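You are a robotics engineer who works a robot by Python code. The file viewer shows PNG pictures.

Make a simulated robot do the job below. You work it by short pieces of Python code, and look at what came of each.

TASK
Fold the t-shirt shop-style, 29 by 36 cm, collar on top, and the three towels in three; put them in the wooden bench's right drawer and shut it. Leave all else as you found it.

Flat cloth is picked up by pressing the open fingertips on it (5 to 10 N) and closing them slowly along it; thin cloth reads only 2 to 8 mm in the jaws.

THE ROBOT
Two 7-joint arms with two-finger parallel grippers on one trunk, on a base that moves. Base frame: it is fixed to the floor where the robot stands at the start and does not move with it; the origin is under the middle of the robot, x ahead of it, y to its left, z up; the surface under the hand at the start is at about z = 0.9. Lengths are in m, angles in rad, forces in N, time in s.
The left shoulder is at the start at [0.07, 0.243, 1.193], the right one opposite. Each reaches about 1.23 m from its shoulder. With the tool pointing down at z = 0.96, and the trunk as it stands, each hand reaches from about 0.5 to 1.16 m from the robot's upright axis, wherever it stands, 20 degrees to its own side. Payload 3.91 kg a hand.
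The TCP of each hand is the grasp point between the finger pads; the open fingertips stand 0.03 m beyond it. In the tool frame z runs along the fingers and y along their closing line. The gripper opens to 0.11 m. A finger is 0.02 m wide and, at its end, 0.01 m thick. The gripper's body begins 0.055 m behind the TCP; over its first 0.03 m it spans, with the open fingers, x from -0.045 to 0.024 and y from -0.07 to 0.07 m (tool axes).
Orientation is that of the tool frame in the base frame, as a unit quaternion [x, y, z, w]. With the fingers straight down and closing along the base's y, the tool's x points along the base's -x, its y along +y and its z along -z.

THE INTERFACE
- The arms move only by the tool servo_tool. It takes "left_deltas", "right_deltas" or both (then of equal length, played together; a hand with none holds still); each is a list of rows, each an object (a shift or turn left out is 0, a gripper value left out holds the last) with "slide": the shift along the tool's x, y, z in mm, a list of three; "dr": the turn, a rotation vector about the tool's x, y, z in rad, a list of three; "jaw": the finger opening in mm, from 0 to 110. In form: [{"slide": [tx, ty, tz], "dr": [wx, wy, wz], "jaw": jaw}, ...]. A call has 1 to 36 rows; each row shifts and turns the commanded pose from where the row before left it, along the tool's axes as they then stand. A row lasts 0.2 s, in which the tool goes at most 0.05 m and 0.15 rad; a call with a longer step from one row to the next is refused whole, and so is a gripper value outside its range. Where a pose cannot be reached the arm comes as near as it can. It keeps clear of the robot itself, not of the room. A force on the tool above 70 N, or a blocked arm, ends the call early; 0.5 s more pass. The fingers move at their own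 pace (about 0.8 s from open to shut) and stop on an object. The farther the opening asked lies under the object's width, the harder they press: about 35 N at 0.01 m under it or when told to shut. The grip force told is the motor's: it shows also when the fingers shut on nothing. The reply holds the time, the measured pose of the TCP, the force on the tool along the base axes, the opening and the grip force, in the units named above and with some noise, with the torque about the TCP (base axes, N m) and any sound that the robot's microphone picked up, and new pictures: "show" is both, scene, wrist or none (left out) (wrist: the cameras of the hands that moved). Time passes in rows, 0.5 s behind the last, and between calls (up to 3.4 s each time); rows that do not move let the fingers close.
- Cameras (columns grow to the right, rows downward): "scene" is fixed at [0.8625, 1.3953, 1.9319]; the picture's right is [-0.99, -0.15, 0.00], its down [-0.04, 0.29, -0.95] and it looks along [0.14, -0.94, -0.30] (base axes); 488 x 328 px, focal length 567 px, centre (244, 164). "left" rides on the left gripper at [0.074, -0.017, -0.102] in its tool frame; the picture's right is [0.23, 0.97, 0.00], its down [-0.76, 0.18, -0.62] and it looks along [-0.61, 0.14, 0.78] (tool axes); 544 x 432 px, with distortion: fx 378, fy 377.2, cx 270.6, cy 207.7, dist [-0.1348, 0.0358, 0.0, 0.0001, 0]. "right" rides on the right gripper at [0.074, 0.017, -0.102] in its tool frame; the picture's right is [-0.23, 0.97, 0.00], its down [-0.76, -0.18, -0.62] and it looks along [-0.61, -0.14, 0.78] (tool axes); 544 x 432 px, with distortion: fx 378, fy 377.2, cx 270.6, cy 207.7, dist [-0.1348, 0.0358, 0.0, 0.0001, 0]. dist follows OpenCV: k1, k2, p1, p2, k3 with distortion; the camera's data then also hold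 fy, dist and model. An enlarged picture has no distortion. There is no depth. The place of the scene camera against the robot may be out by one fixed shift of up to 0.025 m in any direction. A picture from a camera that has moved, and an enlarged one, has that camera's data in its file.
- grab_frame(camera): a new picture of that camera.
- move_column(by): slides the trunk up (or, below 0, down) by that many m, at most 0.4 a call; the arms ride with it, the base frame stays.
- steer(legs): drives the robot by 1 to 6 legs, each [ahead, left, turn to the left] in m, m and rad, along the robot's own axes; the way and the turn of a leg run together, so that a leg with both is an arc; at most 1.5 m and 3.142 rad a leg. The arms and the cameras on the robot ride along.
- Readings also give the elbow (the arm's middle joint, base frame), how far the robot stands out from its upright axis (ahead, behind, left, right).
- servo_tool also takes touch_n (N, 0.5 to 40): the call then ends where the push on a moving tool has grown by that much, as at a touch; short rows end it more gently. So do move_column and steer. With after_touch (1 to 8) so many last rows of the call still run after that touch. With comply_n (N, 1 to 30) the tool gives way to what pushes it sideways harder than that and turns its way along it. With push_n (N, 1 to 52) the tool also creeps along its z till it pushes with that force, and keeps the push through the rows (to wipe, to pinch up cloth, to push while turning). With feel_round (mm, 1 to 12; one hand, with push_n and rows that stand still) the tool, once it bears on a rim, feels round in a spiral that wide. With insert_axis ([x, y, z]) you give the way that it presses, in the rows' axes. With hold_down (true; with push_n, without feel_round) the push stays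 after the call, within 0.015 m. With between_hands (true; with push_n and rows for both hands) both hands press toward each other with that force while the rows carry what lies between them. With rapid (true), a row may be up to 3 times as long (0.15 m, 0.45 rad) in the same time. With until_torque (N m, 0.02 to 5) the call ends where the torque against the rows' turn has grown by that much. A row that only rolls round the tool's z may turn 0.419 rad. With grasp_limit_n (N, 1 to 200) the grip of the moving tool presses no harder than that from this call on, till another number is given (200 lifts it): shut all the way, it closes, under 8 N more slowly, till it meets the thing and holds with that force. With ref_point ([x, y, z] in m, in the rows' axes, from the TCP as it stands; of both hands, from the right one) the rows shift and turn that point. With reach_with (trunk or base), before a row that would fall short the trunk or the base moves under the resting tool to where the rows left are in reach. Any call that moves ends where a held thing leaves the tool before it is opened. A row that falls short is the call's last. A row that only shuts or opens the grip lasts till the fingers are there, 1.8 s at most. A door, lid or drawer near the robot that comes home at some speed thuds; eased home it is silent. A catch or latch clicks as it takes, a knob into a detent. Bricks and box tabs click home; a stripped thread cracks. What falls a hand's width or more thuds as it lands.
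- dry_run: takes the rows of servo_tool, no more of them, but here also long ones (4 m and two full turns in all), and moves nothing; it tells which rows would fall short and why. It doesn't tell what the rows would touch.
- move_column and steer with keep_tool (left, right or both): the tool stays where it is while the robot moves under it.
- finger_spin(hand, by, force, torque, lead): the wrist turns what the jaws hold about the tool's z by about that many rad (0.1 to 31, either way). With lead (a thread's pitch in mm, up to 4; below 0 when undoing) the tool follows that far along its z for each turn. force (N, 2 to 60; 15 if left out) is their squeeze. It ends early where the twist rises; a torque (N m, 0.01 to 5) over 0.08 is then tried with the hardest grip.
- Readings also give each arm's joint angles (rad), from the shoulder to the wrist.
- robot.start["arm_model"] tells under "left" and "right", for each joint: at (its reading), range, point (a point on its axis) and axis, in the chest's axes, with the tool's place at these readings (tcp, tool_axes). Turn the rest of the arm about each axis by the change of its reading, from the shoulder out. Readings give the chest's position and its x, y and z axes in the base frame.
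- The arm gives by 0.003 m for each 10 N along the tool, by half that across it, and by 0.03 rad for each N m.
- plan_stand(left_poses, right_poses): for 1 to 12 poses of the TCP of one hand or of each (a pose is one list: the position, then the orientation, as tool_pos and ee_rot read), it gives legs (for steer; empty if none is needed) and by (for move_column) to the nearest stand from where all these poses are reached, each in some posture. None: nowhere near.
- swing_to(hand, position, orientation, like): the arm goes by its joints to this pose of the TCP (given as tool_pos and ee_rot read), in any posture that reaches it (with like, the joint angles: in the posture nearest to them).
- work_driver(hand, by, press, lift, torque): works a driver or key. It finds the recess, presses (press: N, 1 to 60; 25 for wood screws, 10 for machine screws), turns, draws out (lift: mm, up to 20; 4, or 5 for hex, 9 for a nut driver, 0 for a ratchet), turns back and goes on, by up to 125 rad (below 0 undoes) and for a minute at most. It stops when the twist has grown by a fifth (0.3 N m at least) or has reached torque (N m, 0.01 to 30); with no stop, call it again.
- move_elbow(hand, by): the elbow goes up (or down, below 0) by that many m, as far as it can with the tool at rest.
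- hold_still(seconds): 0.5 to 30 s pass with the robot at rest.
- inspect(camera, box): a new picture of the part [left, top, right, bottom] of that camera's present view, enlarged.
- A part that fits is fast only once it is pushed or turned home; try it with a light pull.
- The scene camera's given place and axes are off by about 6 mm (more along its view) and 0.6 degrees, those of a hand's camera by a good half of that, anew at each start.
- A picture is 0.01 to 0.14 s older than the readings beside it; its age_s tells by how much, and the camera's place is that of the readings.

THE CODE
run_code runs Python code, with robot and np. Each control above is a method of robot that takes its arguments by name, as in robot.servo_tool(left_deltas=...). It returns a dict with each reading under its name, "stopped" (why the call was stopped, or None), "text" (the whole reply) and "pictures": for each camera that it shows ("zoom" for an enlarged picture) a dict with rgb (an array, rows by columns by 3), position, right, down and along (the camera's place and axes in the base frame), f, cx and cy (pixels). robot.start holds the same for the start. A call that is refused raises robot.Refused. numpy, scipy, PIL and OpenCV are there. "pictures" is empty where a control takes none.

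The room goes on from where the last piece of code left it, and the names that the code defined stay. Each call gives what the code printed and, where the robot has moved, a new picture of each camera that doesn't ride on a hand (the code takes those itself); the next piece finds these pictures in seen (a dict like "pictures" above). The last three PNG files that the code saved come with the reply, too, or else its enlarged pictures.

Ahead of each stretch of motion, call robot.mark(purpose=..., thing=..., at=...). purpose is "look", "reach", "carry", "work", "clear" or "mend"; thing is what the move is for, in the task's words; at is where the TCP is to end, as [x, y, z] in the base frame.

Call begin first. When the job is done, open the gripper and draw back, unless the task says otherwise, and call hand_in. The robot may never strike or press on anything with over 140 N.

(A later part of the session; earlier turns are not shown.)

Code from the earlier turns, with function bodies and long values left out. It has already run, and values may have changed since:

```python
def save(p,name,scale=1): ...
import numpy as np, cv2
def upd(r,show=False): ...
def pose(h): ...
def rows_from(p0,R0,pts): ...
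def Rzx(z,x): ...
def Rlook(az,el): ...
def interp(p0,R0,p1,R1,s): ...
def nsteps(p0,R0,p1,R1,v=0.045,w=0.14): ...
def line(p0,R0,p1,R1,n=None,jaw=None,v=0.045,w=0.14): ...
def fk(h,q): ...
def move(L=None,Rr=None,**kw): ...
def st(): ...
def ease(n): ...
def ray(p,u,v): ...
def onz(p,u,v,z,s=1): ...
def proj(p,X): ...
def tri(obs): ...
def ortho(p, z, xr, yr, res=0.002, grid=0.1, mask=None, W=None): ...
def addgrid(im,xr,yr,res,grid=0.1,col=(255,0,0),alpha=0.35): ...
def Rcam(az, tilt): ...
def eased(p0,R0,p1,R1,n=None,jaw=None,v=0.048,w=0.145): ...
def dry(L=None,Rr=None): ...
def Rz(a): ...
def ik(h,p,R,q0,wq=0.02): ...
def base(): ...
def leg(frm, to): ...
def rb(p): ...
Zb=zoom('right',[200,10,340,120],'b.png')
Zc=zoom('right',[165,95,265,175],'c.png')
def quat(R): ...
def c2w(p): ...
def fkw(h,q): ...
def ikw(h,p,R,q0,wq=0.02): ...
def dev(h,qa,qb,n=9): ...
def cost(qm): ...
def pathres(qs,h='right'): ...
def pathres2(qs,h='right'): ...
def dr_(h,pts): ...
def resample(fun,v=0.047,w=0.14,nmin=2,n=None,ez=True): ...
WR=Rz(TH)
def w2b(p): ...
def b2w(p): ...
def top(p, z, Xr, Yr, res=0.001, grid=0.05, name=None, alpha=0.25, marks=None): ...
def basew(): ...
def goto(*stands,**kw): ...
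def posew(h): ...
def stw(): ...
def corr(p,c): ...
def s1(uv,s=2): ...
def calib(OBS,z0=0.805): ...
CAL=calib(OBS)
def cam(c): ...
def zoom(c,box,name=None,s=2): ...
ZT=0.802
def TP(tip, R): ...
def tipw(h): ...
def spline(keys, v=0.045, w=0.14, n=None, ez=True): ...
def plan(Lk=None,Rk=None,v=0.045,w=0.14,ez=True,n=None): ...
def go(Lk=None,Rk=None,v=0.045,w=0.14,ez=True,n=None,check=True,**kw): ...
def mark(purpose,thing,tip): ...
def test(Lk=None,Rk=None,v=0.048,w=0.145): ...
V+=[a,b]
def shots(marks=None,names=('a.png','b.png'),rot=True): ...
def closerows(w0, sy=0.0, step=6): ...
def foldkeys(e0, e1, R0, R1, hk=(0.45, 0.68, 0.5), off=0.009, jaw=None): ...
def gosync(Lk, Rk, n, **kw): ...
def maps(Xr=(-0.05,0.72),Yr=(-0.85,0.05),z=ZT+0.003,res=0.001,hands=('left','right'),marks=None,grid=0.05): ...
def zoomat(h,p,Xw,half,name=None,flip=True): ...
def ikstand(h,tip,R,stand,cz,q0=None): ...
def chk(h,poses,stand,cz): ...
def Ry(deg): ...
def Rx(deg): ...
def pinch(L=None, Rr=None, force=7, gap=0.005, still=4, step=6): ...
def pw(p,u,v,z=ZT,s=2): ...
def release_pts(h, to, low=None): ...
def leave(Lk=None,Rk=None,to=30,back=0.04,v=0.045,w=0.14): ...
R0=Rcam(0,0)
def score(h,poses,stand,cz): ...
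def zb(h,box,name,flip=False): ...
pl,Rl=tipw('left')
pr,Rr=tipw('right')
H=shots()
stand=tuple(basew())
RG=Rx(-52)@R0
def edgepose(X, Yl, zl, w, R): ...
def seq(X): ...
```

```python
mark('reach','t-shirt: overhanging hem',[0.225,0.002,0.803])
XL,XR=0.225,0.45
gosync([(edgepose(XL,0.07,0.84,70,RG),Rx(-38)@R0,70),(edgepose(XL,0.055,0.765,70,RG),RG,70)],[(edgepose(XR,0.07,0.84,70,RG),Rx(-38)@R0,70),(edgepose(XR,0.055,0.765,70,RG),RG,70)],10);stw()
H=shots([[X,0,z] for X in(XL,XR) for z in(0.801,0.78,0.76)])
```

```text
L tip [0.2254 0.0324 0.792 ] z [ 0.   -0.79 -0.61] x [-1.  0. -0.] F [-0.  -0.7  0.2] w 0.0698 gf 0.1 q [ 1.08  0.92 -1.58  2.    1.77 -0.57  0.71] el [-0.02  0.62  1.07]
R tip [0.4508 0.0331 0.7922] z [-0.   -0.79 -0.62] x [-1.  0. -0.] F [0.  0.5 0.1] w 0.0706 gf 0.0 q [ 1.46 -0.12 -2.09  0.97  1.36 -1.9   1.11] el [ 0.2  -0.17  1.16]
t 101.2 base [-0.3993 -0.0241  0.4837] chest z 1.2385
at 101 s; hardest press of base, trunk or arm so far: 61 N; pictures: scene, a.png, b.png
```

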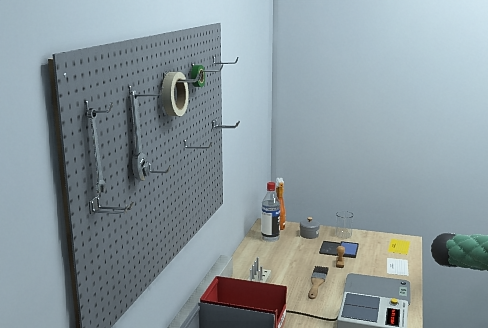

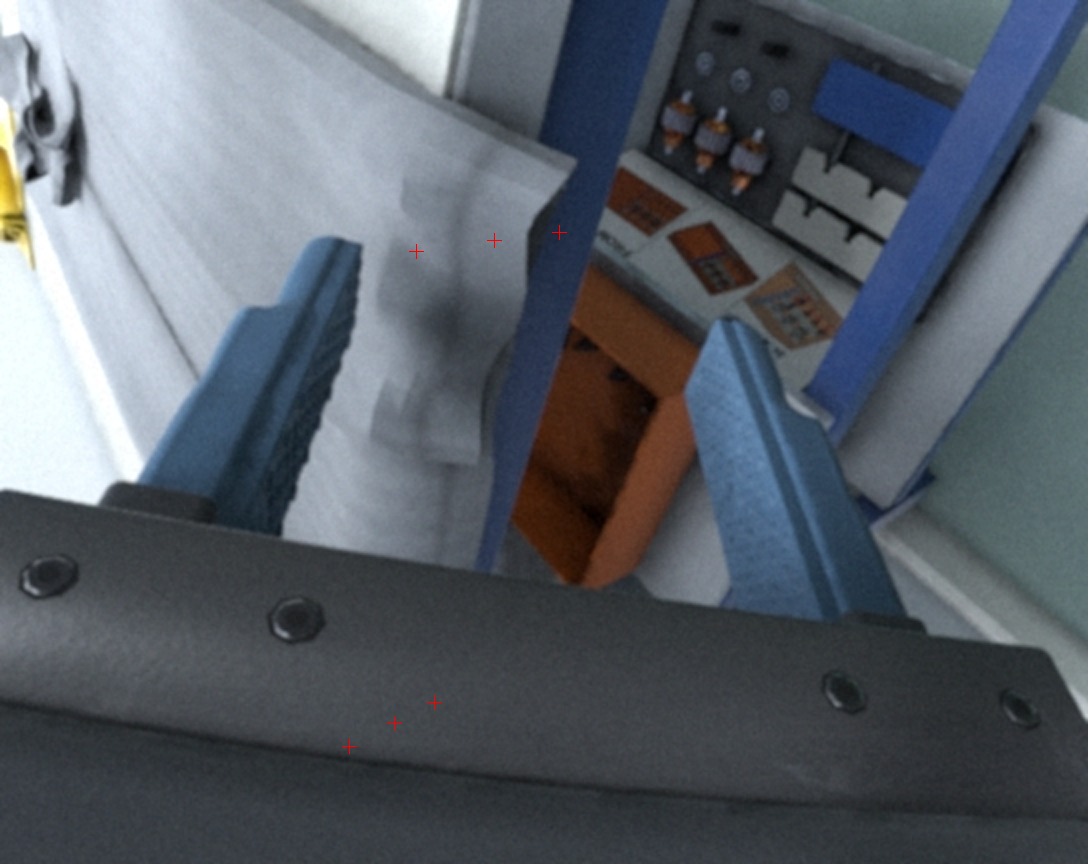

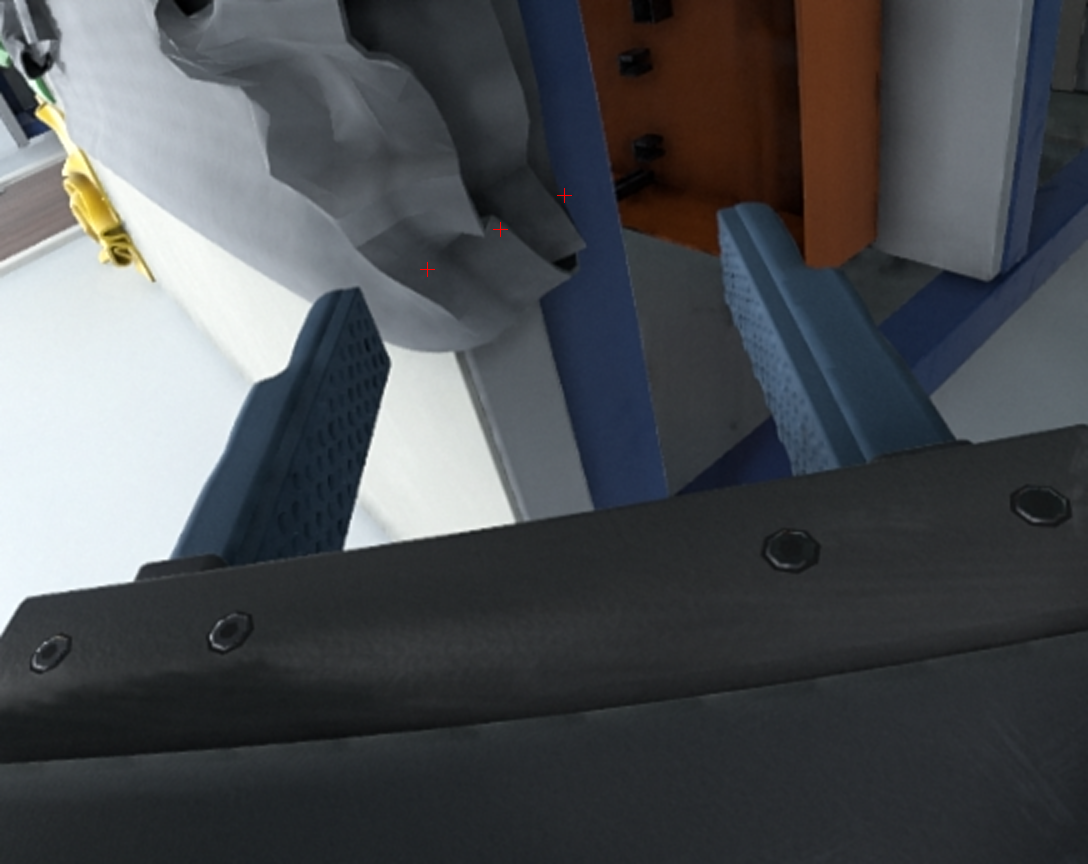

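```python
def sweep(X,R,path):
    return [(*TP(edgepose(X,Y,z,w,R),R),j) for Y,z,w,j in path]
path=[(0.045,0.758,76,76),(0.03,0.753,76,76),(0.015,0.752,76,76),(0.006,0.752,76,76),(0.004,0.754,76,76),
      (0.004,0.761,68,66),(0.005,0.769,58,56),(0.006,0.777,48,46),(0.006,0.785,37,35),(0.005,0.792,26,24),(0.004,0.798,15,13),(0.003,0.801,6,0),(0.003,0.801,6,0),(0.003,0.801,6,0)]
L=sweep(XL,RG,path);R_=sweep(XR,RG,path);print(dry(L,R_)['text'])
move(L,R_);stw();H=shots()
```

```text
every row is in reach
L tip [0.2251 0.0018 0.8042] z [-0.   -0.79 -0.61] x [-1. -0.  0.] F [-0.1 -1.7  2.6] w 0.0086 gf 8.6 q [ 1.1   0.87 -1.6   2.    1.71 -0.56  0.81] el [0.   0.61 1.07]
R tip [0.4499 0.0013 0.8036] z [-0.   -0.79 -0.61] x [-1.  0.  0.] F [ 0.  -0.1  2.4] w 0.0076 gf 4.6 q [ 1.49 -0.06 -2.09  1.06  1.36 -1.9   1.13] el [ 0.2  -0.2   1.18]
t 104.1 base [-0.3992 -0.0241  0.4837] chest z 1.2386
at 104 s; hardest press of base, trunk or arm so far: 61 N; pictures: scene, a.png, b.png
```

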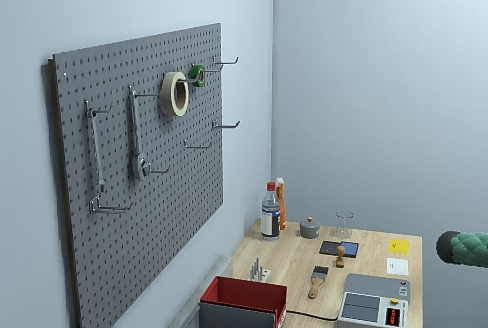

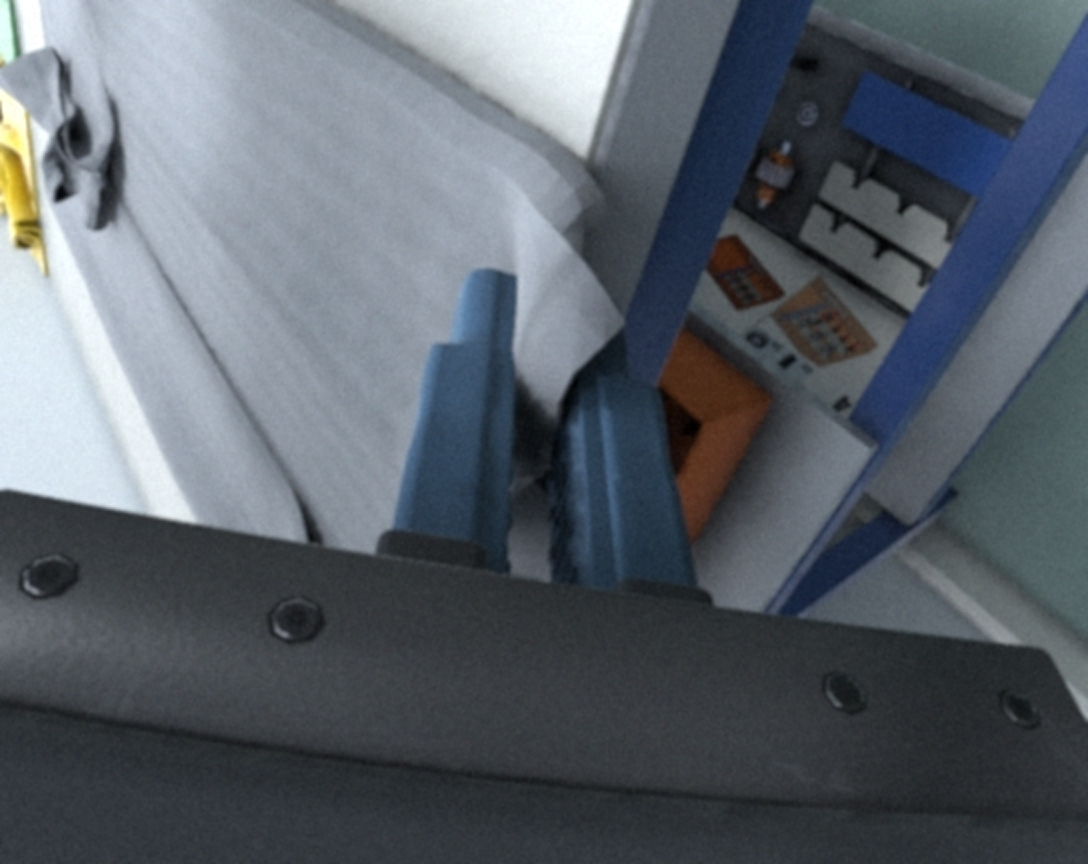

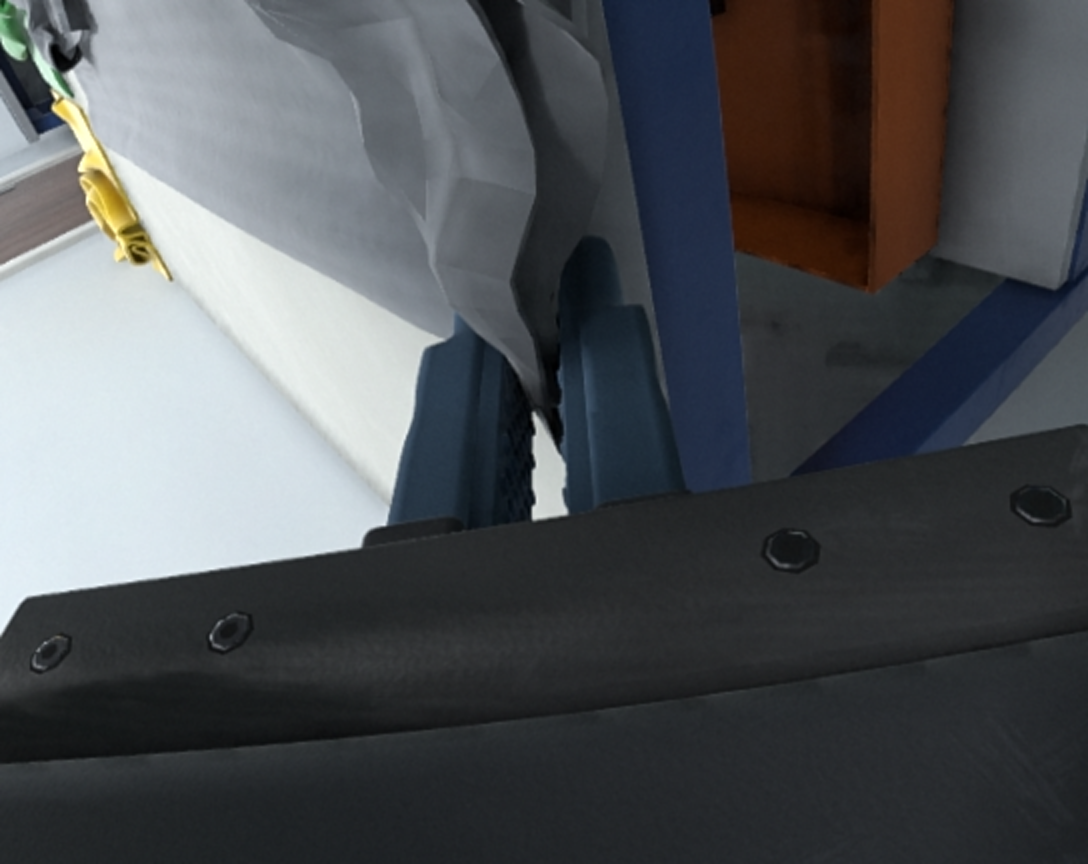

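```python
mark('work','t-shirt: fold the hem up to the shoulders',[0.225,-0.27,0.83])
def k1(X): return [([X,0.02,0.825],RG),([X,0.14,0.905],Rx(-42)@R0),([X,0.26,0.987],Rx(-30)@R0)]
gosync(k1(0.224),k1(0.451),14);stw()
H=shots()
pS=robot.grab_frame(camera='scene')['pictures']['scene']
```

```text
L tip [0.2238 0.2594 0.9874] z [ 0.   -0.5  -0.87] x [-1. -0. -0.] F [ 0.1 -0.8 -0.4] w 0.0079 gf 5.5 q [ 1.42  1.26 -1.5   2.14  1.84 -1.14  0.79] el [-0.14  0.72  1.21]
R tip [0.4503 0.2599 0.9869] z [ 0.   -0.5  -0.87] x [-1. -0. -0.] F [-0.   0.2 -0.2] w 0.0047 gf 34.8 q [ 1.61 -0.34 -1.81  0.73  1.52 -1.88  1.04] el [ 0.16 -0.05  1.25]
t 107.4 base [-0.3992 -0.0241  0.4837] chest z 1.2375
at 108 s; hardest press of base, trunk or arm so far: 61 N; pictures: scene, a.png, b.png
```

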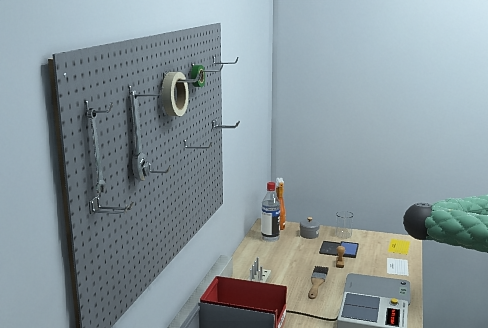

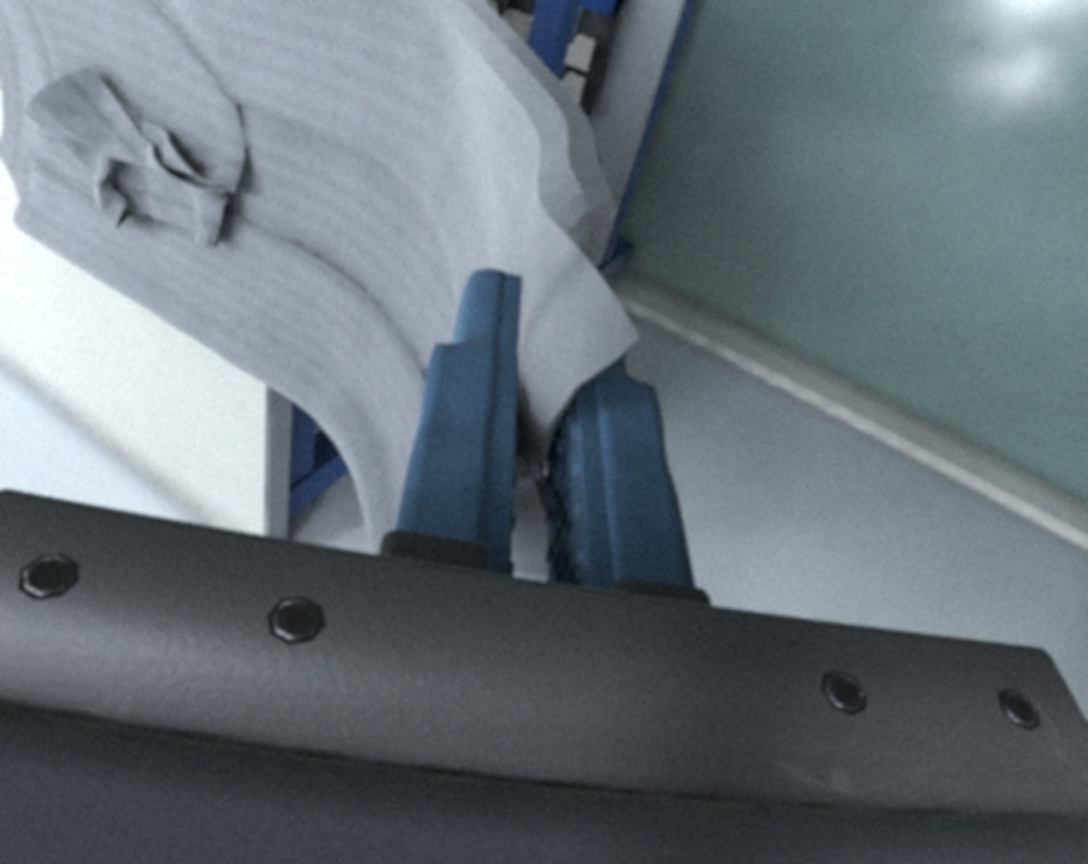

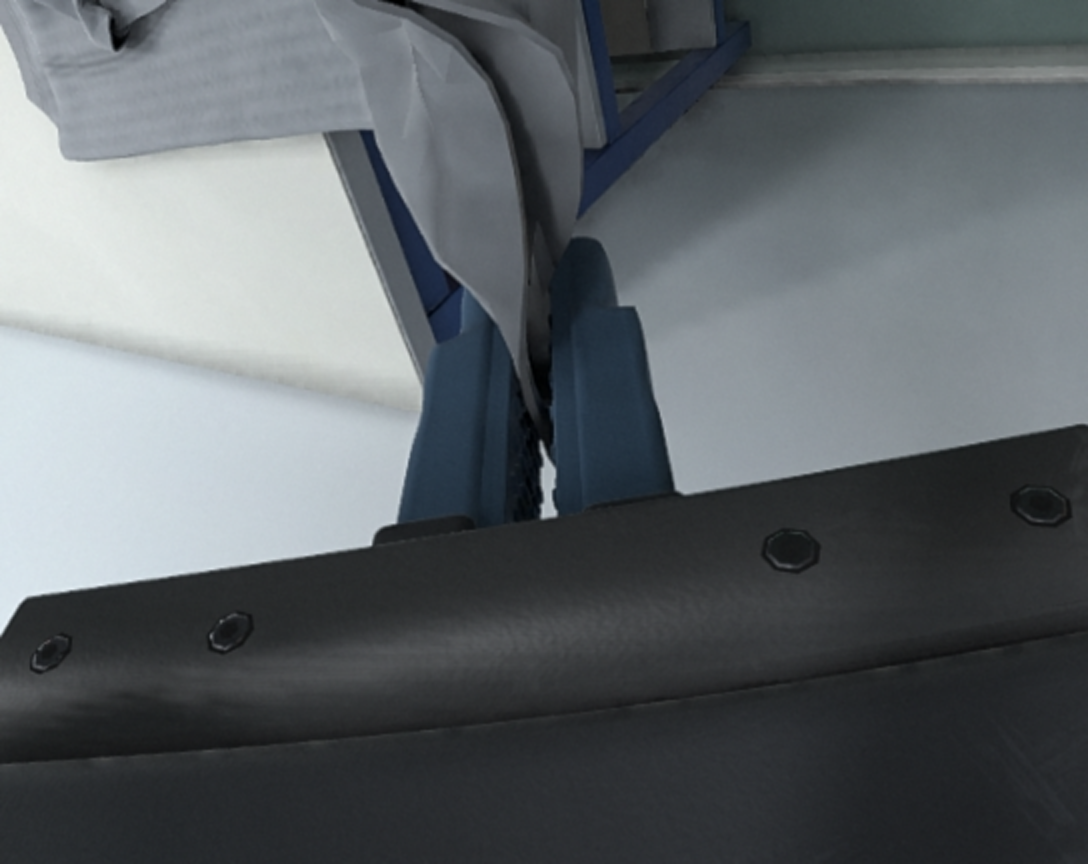

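```python
print('far shoulder corner',pw(H['right'],66,160,ZT+0.003),pw(H['left'],15,222,ZT+0.003))
print('collar tip far',pw(H['right'],27,97,ZT+0.001),pw(H['left'],0,153,ZT+0.001))
print('side at table edge',pw(H['right'],324,133,ZT+0.002),pw(H['left'],265,385,ZT+0.002))
top(H['left'],ZT+0.003,(0.1,0.6),(-0.45,0.1),0.0006,0.05,'a.png');top(H['right'],ZT+0.003,(0.1,0.6),(-0.45,0.1),0.0006,0.05,'b.png');
```

```text
far shoulder corner [ 0.4807 -0.3049  0.805 ] [ 0.483 -0.297  0.805]
collar tip far [ 0.4279 -0.3144  0.803 ] [ 0.4254 -0.3056  0.803 ]
side at table edge [0.4795 0.0024 0.804 ] [0.4879 0.0003 0.804 ]
at 108 s; hardest press of base, trunk or arm so far: 61 N; pictures: a.png, b.png
```

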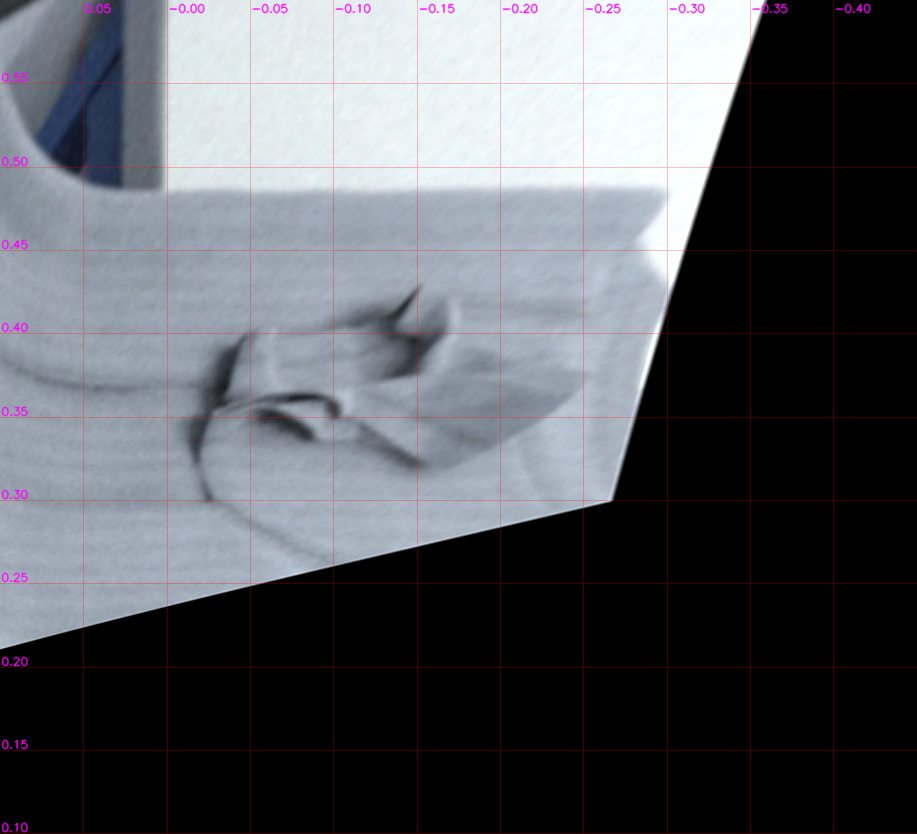

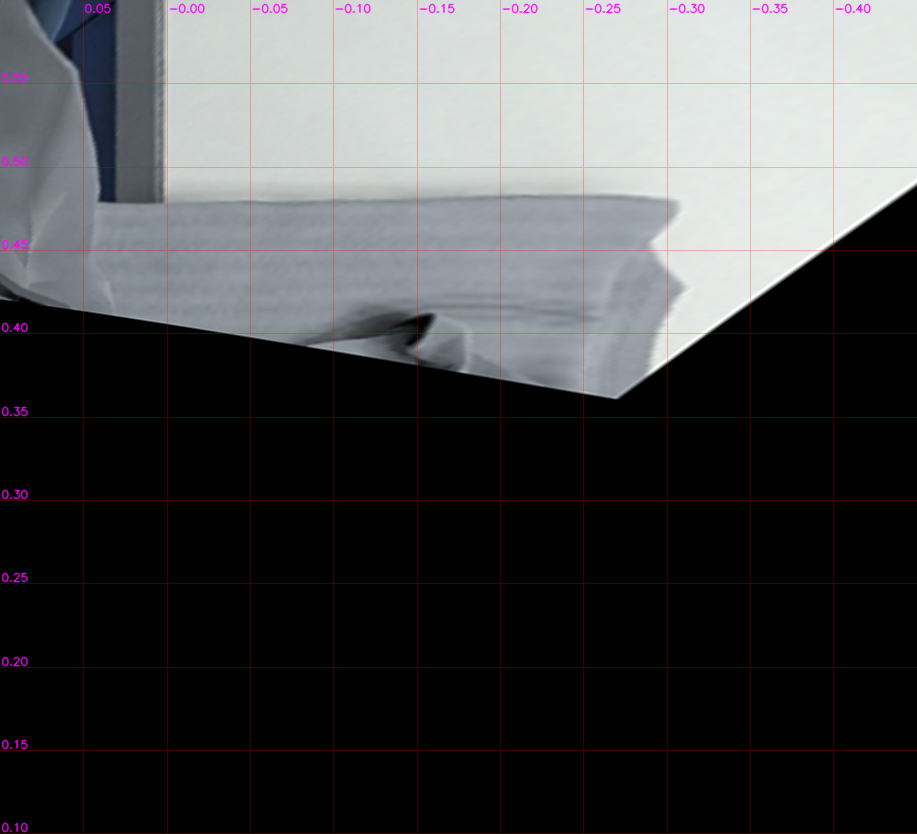

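```python
def k2(X): return [([X,0.12,1.02],Rx(-12)@R0),([X,-0.03,0.995],Rx(8)@R0),([X,-0.17,0.905],Rx(26)@R0),([X,-0.248,0.832],Rx(36)@R0)]
gosync(k2(0.224),k2(0.452),20);stw()
H=shots()
```

```text
L tip [ 0.223  -0.2477  0.8308] z [-0.    0.59 -0.81] x [-1.  0.  0.] F [-0.   0.9  0.5] w 0.0076 gf 3.8 q [ 1.54 -0.17 -1.97  1.44  1.61 -1.8   1.61] el [0.19 0.09 1.21]
R tip [ 0.452  -0.248   0.8302] z [-0.01  0.59 -0.81] x [-1. -0.  0.] F [0.2 0.4 0. ] w 0.0047 gf 35.2 q [ 1.17  0.84 -1.39  1.5   1.86 -1.09  0.48] el [ 0.03 -0.65  1.09]
t 113.1 base [-0.3992 -0.0241  0.4837] chest z 1.2379
at 113 s; hardest press of base, trunk or arm so far: 61 N; pictures: scene, a.png, b.png
```

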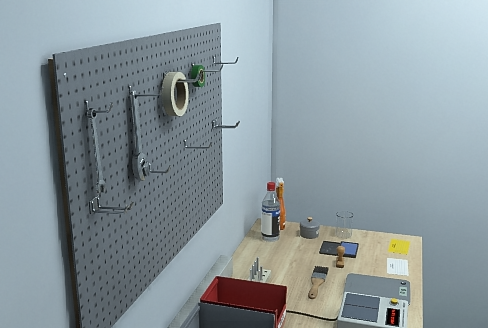

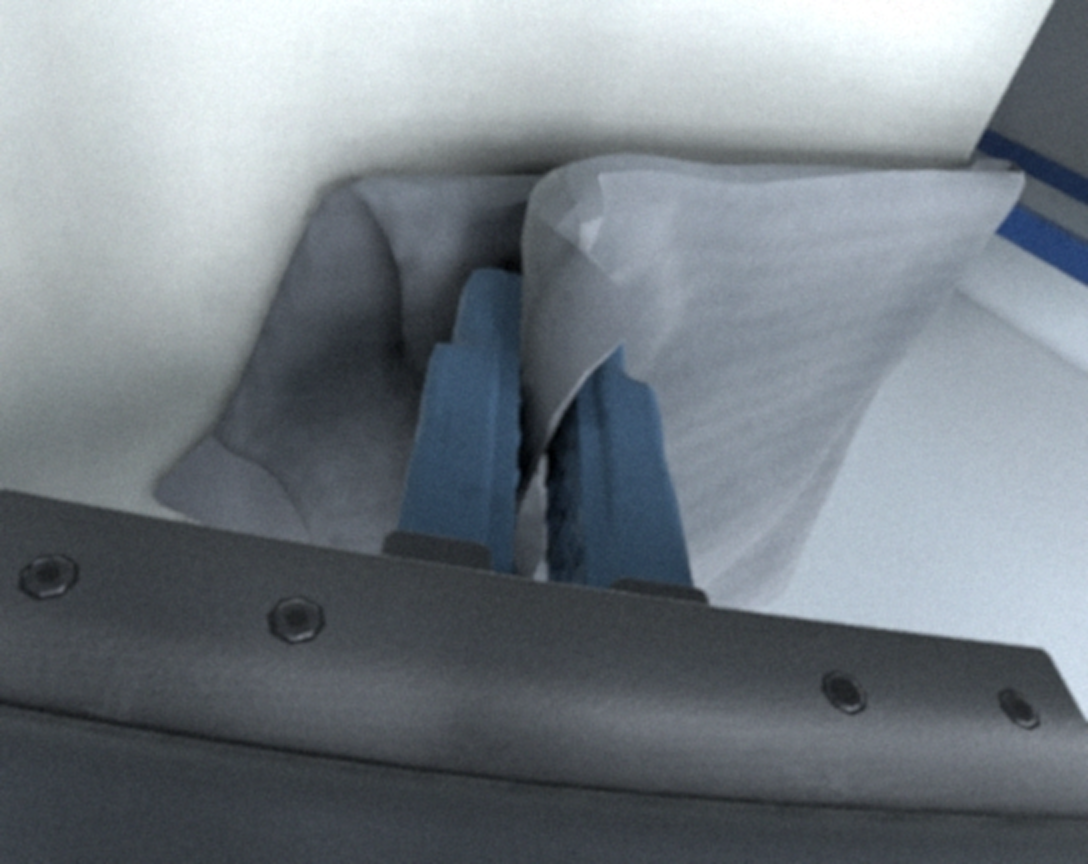

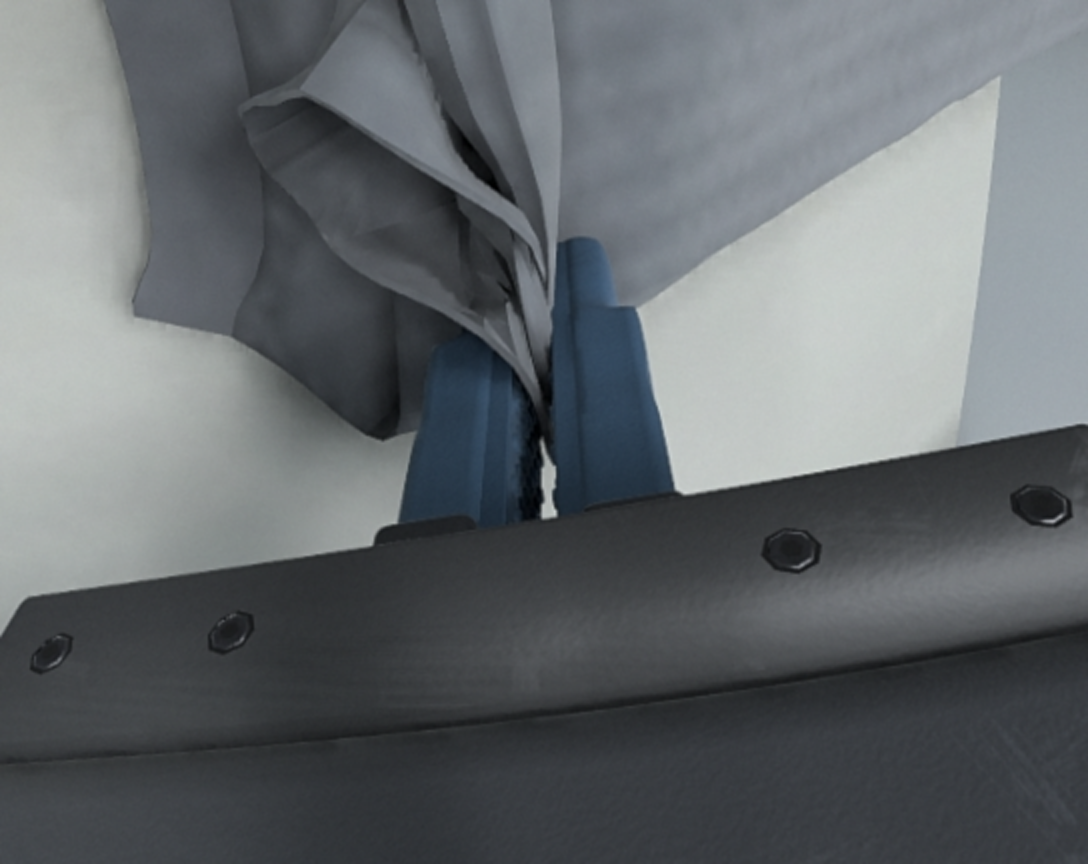

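```python
print('collar tips',pw(H['right'],133,313,ZT+0.001),pw(H['left'],155,493,ZT+0.001))
print('shoulder corners',pw(H['right'],380,438,ZT+0.004),pw(H['left'],325,192,ZT+0.004))
print('near side top layer',[pw(H['left'],*uv,ZT+0.008) for uv in[(640,155),(800,163),(970,165)]],'bottom',pw(H['left'],450,175,ZT+0.002))
print('far side top layer',[pw(H['right'],*uv,ZT+0.008) for uv in[(650,300),(800,200),(995,77)]])
print('table edge',pw(H['left'],972,160),pw(H['right'],998,80))
print('fold',[pw(H['left'],1025,180,z) for z in(0.81,0.8,0.79)])
```

```text
collar tips [ 0.4286 -0.316   0.803 ] [ 0.2709 -0.3163  0.803 ]
shoulder corners [ 0.4788 -0.2848  0.806 ] [ 0.2039 -0.2823  0.806 ]
near side top layer [array([ 0.1973, -0.2093,  0.81  ]), array([ 0.2002, -0.1436,  0.81  ]), array([ 0.2014, -0.0249,  0.81  ])] bottom [ 0.2031 -0.2549  0.804 ]
far side top layer [array([ 0.4828, -0.2056,  0.81  ]), array([ 0.4802, -0.1435,  0.81  ]), array([ 0.4778, -0.0279,  0.81  ])]
table edge [ 0.203 -0.004  0.802] [ 0.4854 -0.0085  0.802 ]
fold [array([0.2089, 0.0465, 0.81  ]), array([0.2144, 0.0797, 0.8   ]), array([0.2199, 0.1129, 0.79  ])]
at 113 s; hardest press of base, trunk or arm so far: 61 N; pictures: none, as the robot has not moved
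```

```python
go([([0.224,-0.254,0.822],Rx(38)@R0)],[([0.452,-0.254,0.822],Rx(38)@R0)],n=3)
mark('clear','t-shirt',[0.12,-0.1,1.15])
leave([([0.2,-0.26,0.95],Rx(12)@R0,70),([0.12,-0.02,1.15],R0,110)],[([0.42,-0.36,0.95],Rx(12)@R0,70),([0.17,-0.40,1.17],R0,110)],to=28,back=0.045);stw()
M=maps(Xr=(0.1,0.6),Yr=(-0.5,0.15),res=0.0007,z=ZT+0.008)
save(M['left'],'c.png',2)
```

```text
L tip [ 0.1183 -0.0205  1.1496] z [ 0.  0. -1.] x [-1. -0. -0.] F [-0.5 -0.1  0. ] w 0.1098 gf 0.0 q [ 1.78  0.58 -1.48  2.25  1.83 -1.62  1.69] el [0.13 0.48 1.34]
R tip [ 0.1703 -0.4023  1.1691] z [-0.  0. -1.] x [-1.  0.  0.] F [ 0.3  0.5 -0.4] w 0.1094 gf 0.0 q [ 1.67  1.28 -1.34  2.22  1.79 -1.81  0.97] el [-0.14 -0.78  1.27]
t 118.5 base [-0.3992 -0.0241  0.4837] chest z 1.2392
at 118 s; hardest press of base, trunk or arm so far: 61 N; pictures: scene, a.png, b.png, c.png
```

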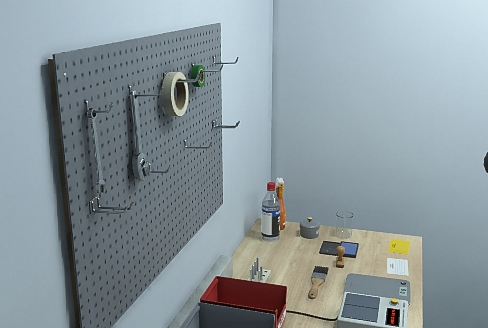

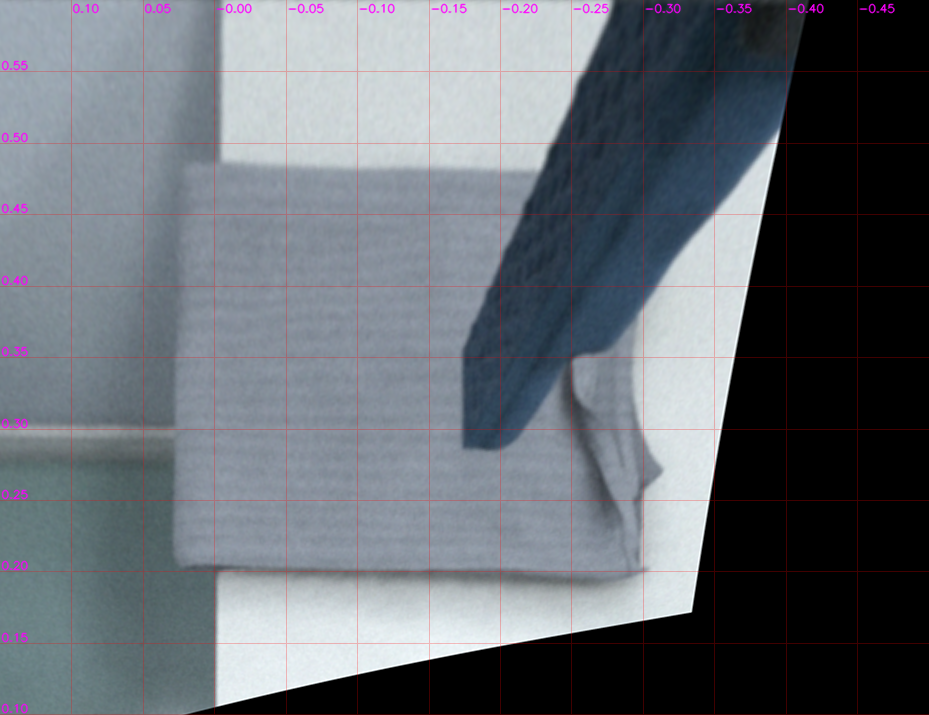

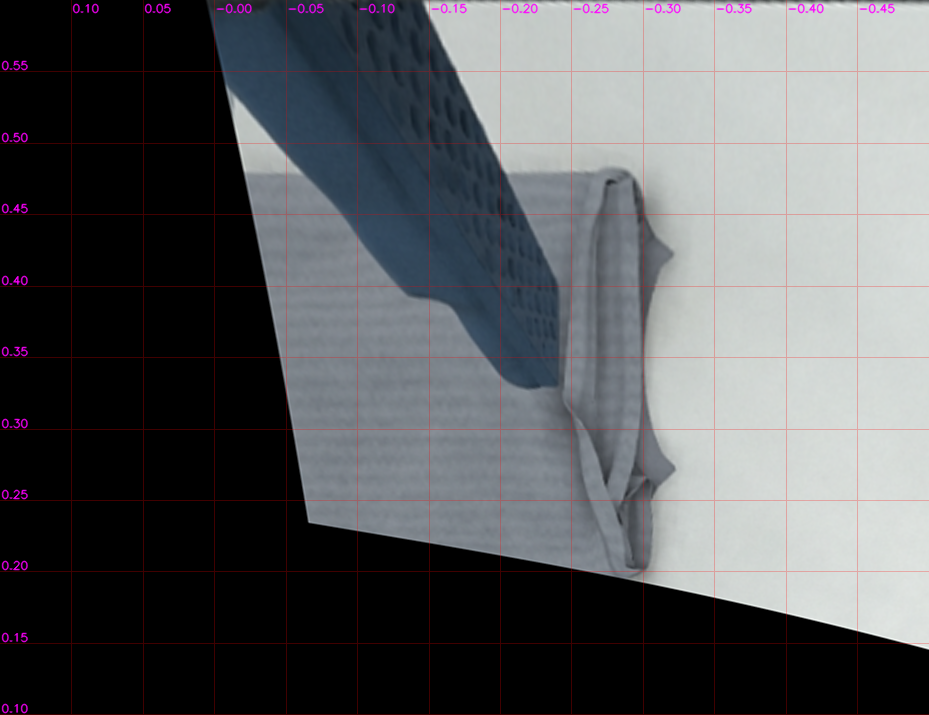

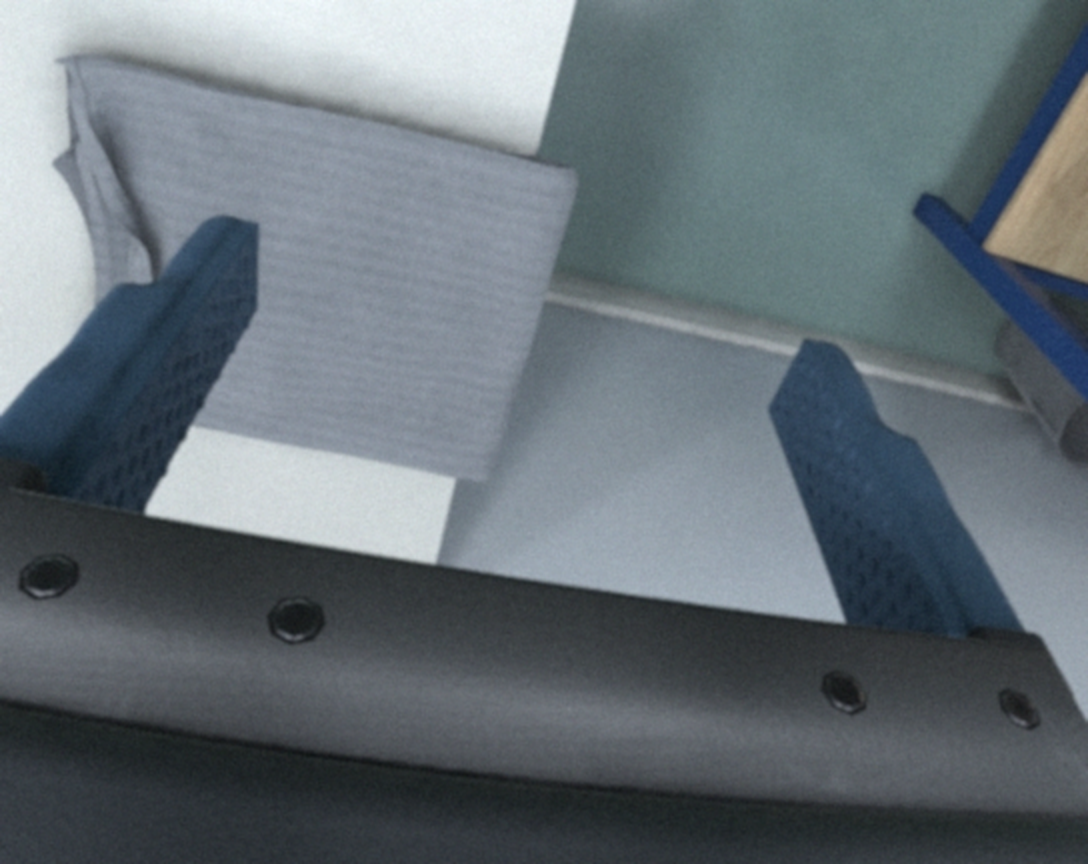

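```python
def onY(p,u,v,Y,s=2):
    o,d=ray(p,*s1((u,v),s));o=b2w(o);d=d@WR;return o+d*(Y-o[1])/d[1]
zc_=corr(Zc,CAL['right'])
prof=[(135,392),(175,362),(330,318),(430,268),(505,232),(508,212),(490,222),(460,224),(425,212),(418,198),(440,191),(480,192),(508,205)]
prof=[(135,392),(175,362),(330,318),(430,268),(505,230),(460,224),(425,212),(418,198),(445,190),(490,190),(540,185),(590,170),(605,155),(560,178),(510,180),(478,165),(490,158),(545,168),(580,162),(585,135),(560,110),(538,97),(575,105),(620,138),(680,162),(740,150),(820,122),(890,106)]
P_=np.array([onY(zc_,u,v,-0.80) for u,v in prof]);print(P_[[0,-1]],np.linalg.norm(np.diff(P_,axis=0),axis=1).sum())
zb2=corr(Zb,CAL['right'])
prof=[(425,720),(600,642),(640,620),(600,636),(598,615),(620,606),(680,614),(730,590),(765,564),(785,567),(775,580),(720,612),(680,627),(800,588),(870,548),(958,515)]
P_=np.array([onY(zb2,u,v,-0.805) for u,v in prof]);print(P_[[0,-1]],np.linalg.norm(np.diff(P_,axis=0),axis=1).sum())
a=cam('right');top(a,ZT+0.002,(0.1,0.75),(-1.1,-0.6),0.0007,0.05,'a.png')
top(corr(V[5],CAL['right']),ZT+0.002,(-0.05,0.75),(-1.1,-0.7),0.0008,0.05,'b.png');
```

```text
[[ 0.4547 -0.8     0.7955]
 [ 0.2307 -0.8     0.802 ]] 0.4037676385162196
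[[ 0.2081 -0.805   0.8005]
 [-0.0099 -0.805   0.8082]] 0.36085599699768606
at 118 s; hardest press of base, trunk or arm so far: 61 N; pictures: a.png, b.png
```

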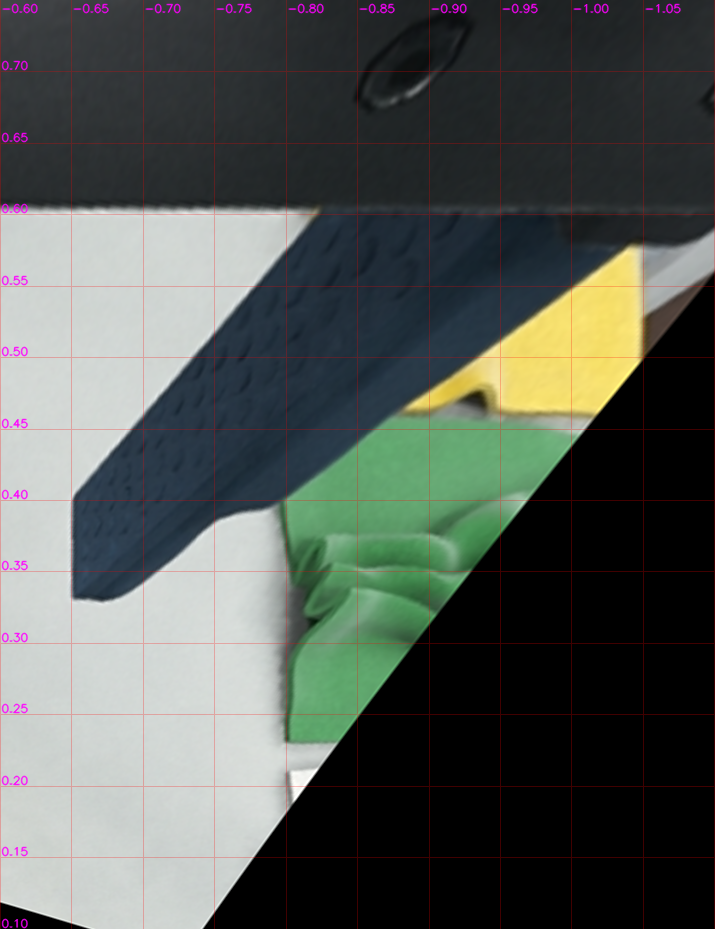

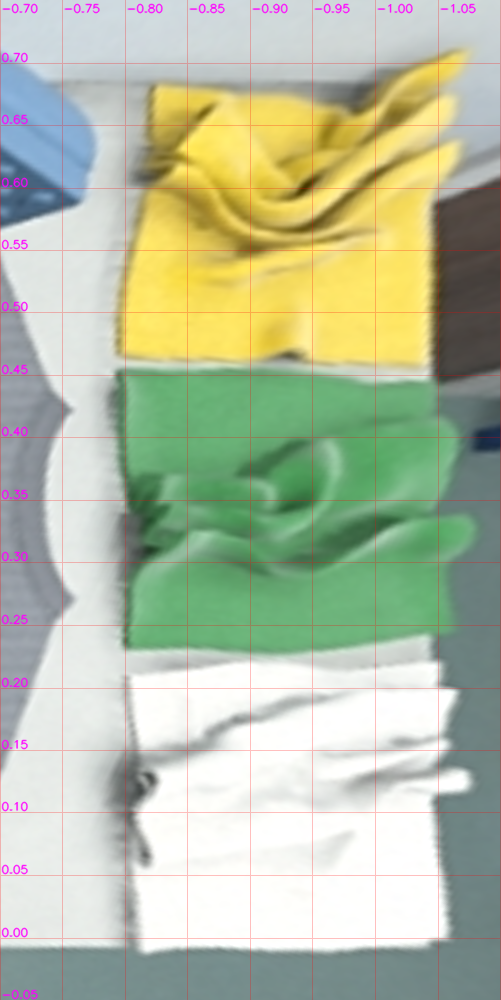

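```python
RLx=Rcam(-90,0);RRx=Rcam(90,0)
for cz in(1.24,1.30):
  s_=(-0.58,-0.70,0);print(cz)
  for h,R,dy in(('left',RLx,0.095),('right',RRx,-0.095)):
    chk(h,[([0.025,-0.93+dy,0.805],R),([0.05,-0.93+dy,1.27],R),([0.38,-0.48+dy,1.25],R),([-0.12,-0.48+dy,0.86],Ry(-20)@R),([0.07,-0.48+dy,0.83],Ry(38)@R),([0.22,-0.48+dy,0.805],R),([0.0,-0.48+dy,0.83],Ry(-42)@R)],s_,cz)
```

```text
1.24
   l [ 0.025 -0.835  0.805] q [ 1.36  0.28 -1.76  1.86  1.3  -1.4   0.05] err 0.000 el [-0.01 -0.34  1.13] margin j6 0.61
   l [ 0.05  -0.835  1.27 ] q [ 1.81  0.26 -1.35  1.78  1.85 -1.79 -0.  ] err 0.000 el [-0.01 -0.35  1.38] margin j6 0.22
   l [ 0.38  -0.385  1.25 ] q [ 1.78  0.62 -1.48  1.15  1.64 -1.83 -1.03] err 0.000 el [-0.08 -0.17  1.35] margin j6 0.17
   l [-0.12  -0.385  0.86 ] q [ 1.28  1.35 -1.78  2.5   0.82 -1.23 -0.27] err 0.365 el [-0.38  0.06  1.19] margin j4 0.01
   l [ 0.07  -0.385  0.83 ] q [ 1.28  0.89 -1.61  1.68  1.83 -1.79 -0.76] err 0.000 el [-0.17 -0.06  1.14] margin j6 0.21
   l [ 0.22  -0.385  0.805] q [ 1.29  0.88 -1.58  1.66  1.37 -1.36 -0.77] err 0.000 el [-0.17 -0.06  1.14] margin j6 0.64
   l [ 0.    -0.385  0.83 ] q [ 0.99  1.28 -1.59  2.42  0.25 -1.15 -0.1 ] err 0.000 el [-0.37  0.05  1.14] margin j4 0.09
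   r [ 0.025 -1.025  0.805] q [ 1.31  1.14 -1.72  2.12  1.27 -1.3  -0.54] err 0.000 el [-0.27 -1.42  1.17] margin j4 0.40
   r [ 0.05  -1.025  1.27 ] q [ 1.85  1.09 -1.39  2.03  1.89 -1.88 -0.57] err 0.000 el [-0.26 -1.4   1.33] margin j6 0.12
   r [ 0.38  -0.575  1.25 ] q [ 1.81  0.02 -1.53  0.83  1.72 -1.76 -0.74] err 0.000 el [ 0.   -0.91  1.38] margin j6 0.24
   r [-0.12  -0.575  0.86 ] q [ 1.27  0.24 -1.74  2.27  0.88 -1.74  0.46] err 0.000 el [-0.01 -1.03  1.09] margin j4 0.24
   r [ 0.07  -0.575  0.83 ] q [ 1.06  0.21 -1.3   1.44  1.69 -1.88 -0.3 ] err 0.000 el [-0.05 -1.02  1.  ] margin j6 0.13
   r [ 0.22  -0.575  0.805] q [ 1.18  0.22 -1.43  1.42  1.19 -1.56 -0.4 ] err 0.000 el [-0.02 -1.02  1.05] margin j6 0.44
   r [ 0.    -0.575  0.83 ] q [ 1.08  0.3  -1.67  2.14  0.32 -1.8   0.18] err 0.000 el [-0.06 -1.06  1.  ] margin j6 0.21
1.3
   l [ 0.025 -0.835  0.805] q [ 1.31  0.26 -1.81  1.8   1.24 -1.34  0.04] err 0.000 el [-0.01 -0.35  1.16] margin j2 0.66
   l [ 0.05  -0.835  1.27 ] q [ 1.76  0.28 -1.41  1.82  1.8  -1.73  0.01] err 0.000 el [-0.   -0.34  1.41] margin j6 0.27
   l [ 0.38  -0.385  1.25 ] q [ 1.73  0.65 -1.51  1.2   1.63 -1.76 -1.01] err 0.000 el [-0.08 -0.16  1.38] margin j6 0.24
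   l [-0.12  -0.385  0.86 ] q [ 1.15  1.33 -1.81  2.5   0.62 -1.2  -0.18] err 0.069 el [-0.38  0.06  1.23] margin j4 0.01
   l [ 0.07  -0.385  0.83 ] q [ 1.16  0.86 -1.55  1.62  1.75 -1.77 -0.79] err 0.000 el [-0.17 -0.07  1.15] margin j6 0.23
   l [ 0.22  -0.385  0.805] q [ 1.17  0.86 -1.52  1.61  1.29 -1.33 -0.79] err 0.000 el [-0.17 -0.07  1.16] margin j6 0.67
   l [ 0.    -0.385  0.83 ] q [ 0.82  1.24 -1.52  2.34  0.14 -1.11 -0.08] err 0.000 el [-0.37  0.04  1.16] margin j4 0.17
   r [ 0.025 -1.025  0.805] q [ 1.27  1.1  -1.79  2.06  1.2  -1.21 -0.53] err 0.000 el [-0.26 -1.41  1.22] margin j4 0.45
   r [ 0.05  -1.025  1.27 ] q [ 1.8   1.12 -1.45  2.09  1.82 -1.8  -0.57] err 0.000 el [-0.27 -1.41  1.37] margin j6 0.21
   r [ 0.38  -0.575  1.25 ] q [ 1.76  0.05 -1.55  0.9   1.7  -1.7  -0.71] err 0.000 el [ 0.01 -0.93  1.41] margin j6 0.30
   r [-0.12  -0.575  0.86 ] q [ 1.2   0.25 -1.8   2.22  0.77 -1.69  0.43] err 0.000 el [-0.03 -1.04  1.11] margin j4 0.29
   r [ 0.07  -0.575  0.83 ] q [ 1.01  0.19 -1.33  1.38  1.62 -1.85 -0.37] err 0.000 el [-0.06 -1.01  1.03] margin j6 0.16
   r [ 0.22  -0.575  0.805] q [ 1.12  0.2  -1.44  1.36  1.13 -1.51 -0.43] err 0.000 el [-0.03 -1.01  1.08] margin j6 0.50
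   r [ 0.    -0.575  0.83 ] q [ 0.99  0.31 -1.69  2.07  0.22 -1.73  0.16] err 0.000 el [-0.08 -1.07  1.01] margin j6 0.27
at 118 s; hardest press of base, trunk or arm so far: 61 N; pictures: none, as the robot has not moved
```

```python
mark('reach','white towel',[-0.05,-1.05,1.15])
goto((-0.62,-0.70,0));stw()
M=maps(Xr=(-0.08,0.45),Yr=(-1.15,-0.65),res=0.0006,z=ZT+0.002)
```

```text
L tip [-0.1107 -0.709   1.1497] z [ 0.  0. -1.] x [-1.    0.02 -0.  ] F [-0.3  0.2  0.1] w 0.1098 gf 0.1 q [ 1.78  0.58 -1.48  2.25  1.83 -1.62  1.69] el [-0.09 -0.21  1.34]
R tip [-0.0666 -1.0918  1.1695] z [-0.  0. -1.] x [-1.    0.02  0.  ] F [0.2 0.1 0. ] w 0.1094 gf 0.0 q [ 1.68  1.28 -1.34  2.22  1.79 -1.81  0.98] el [-0.39 -1.46  1.27]
t 123.0 base [-0.6311 -0.7051 -1.1779] chest z 1.2393
at 123 s; hardest press of base, trunk or arm so far: 61 N; pictures: scene, a.png, b.png
```

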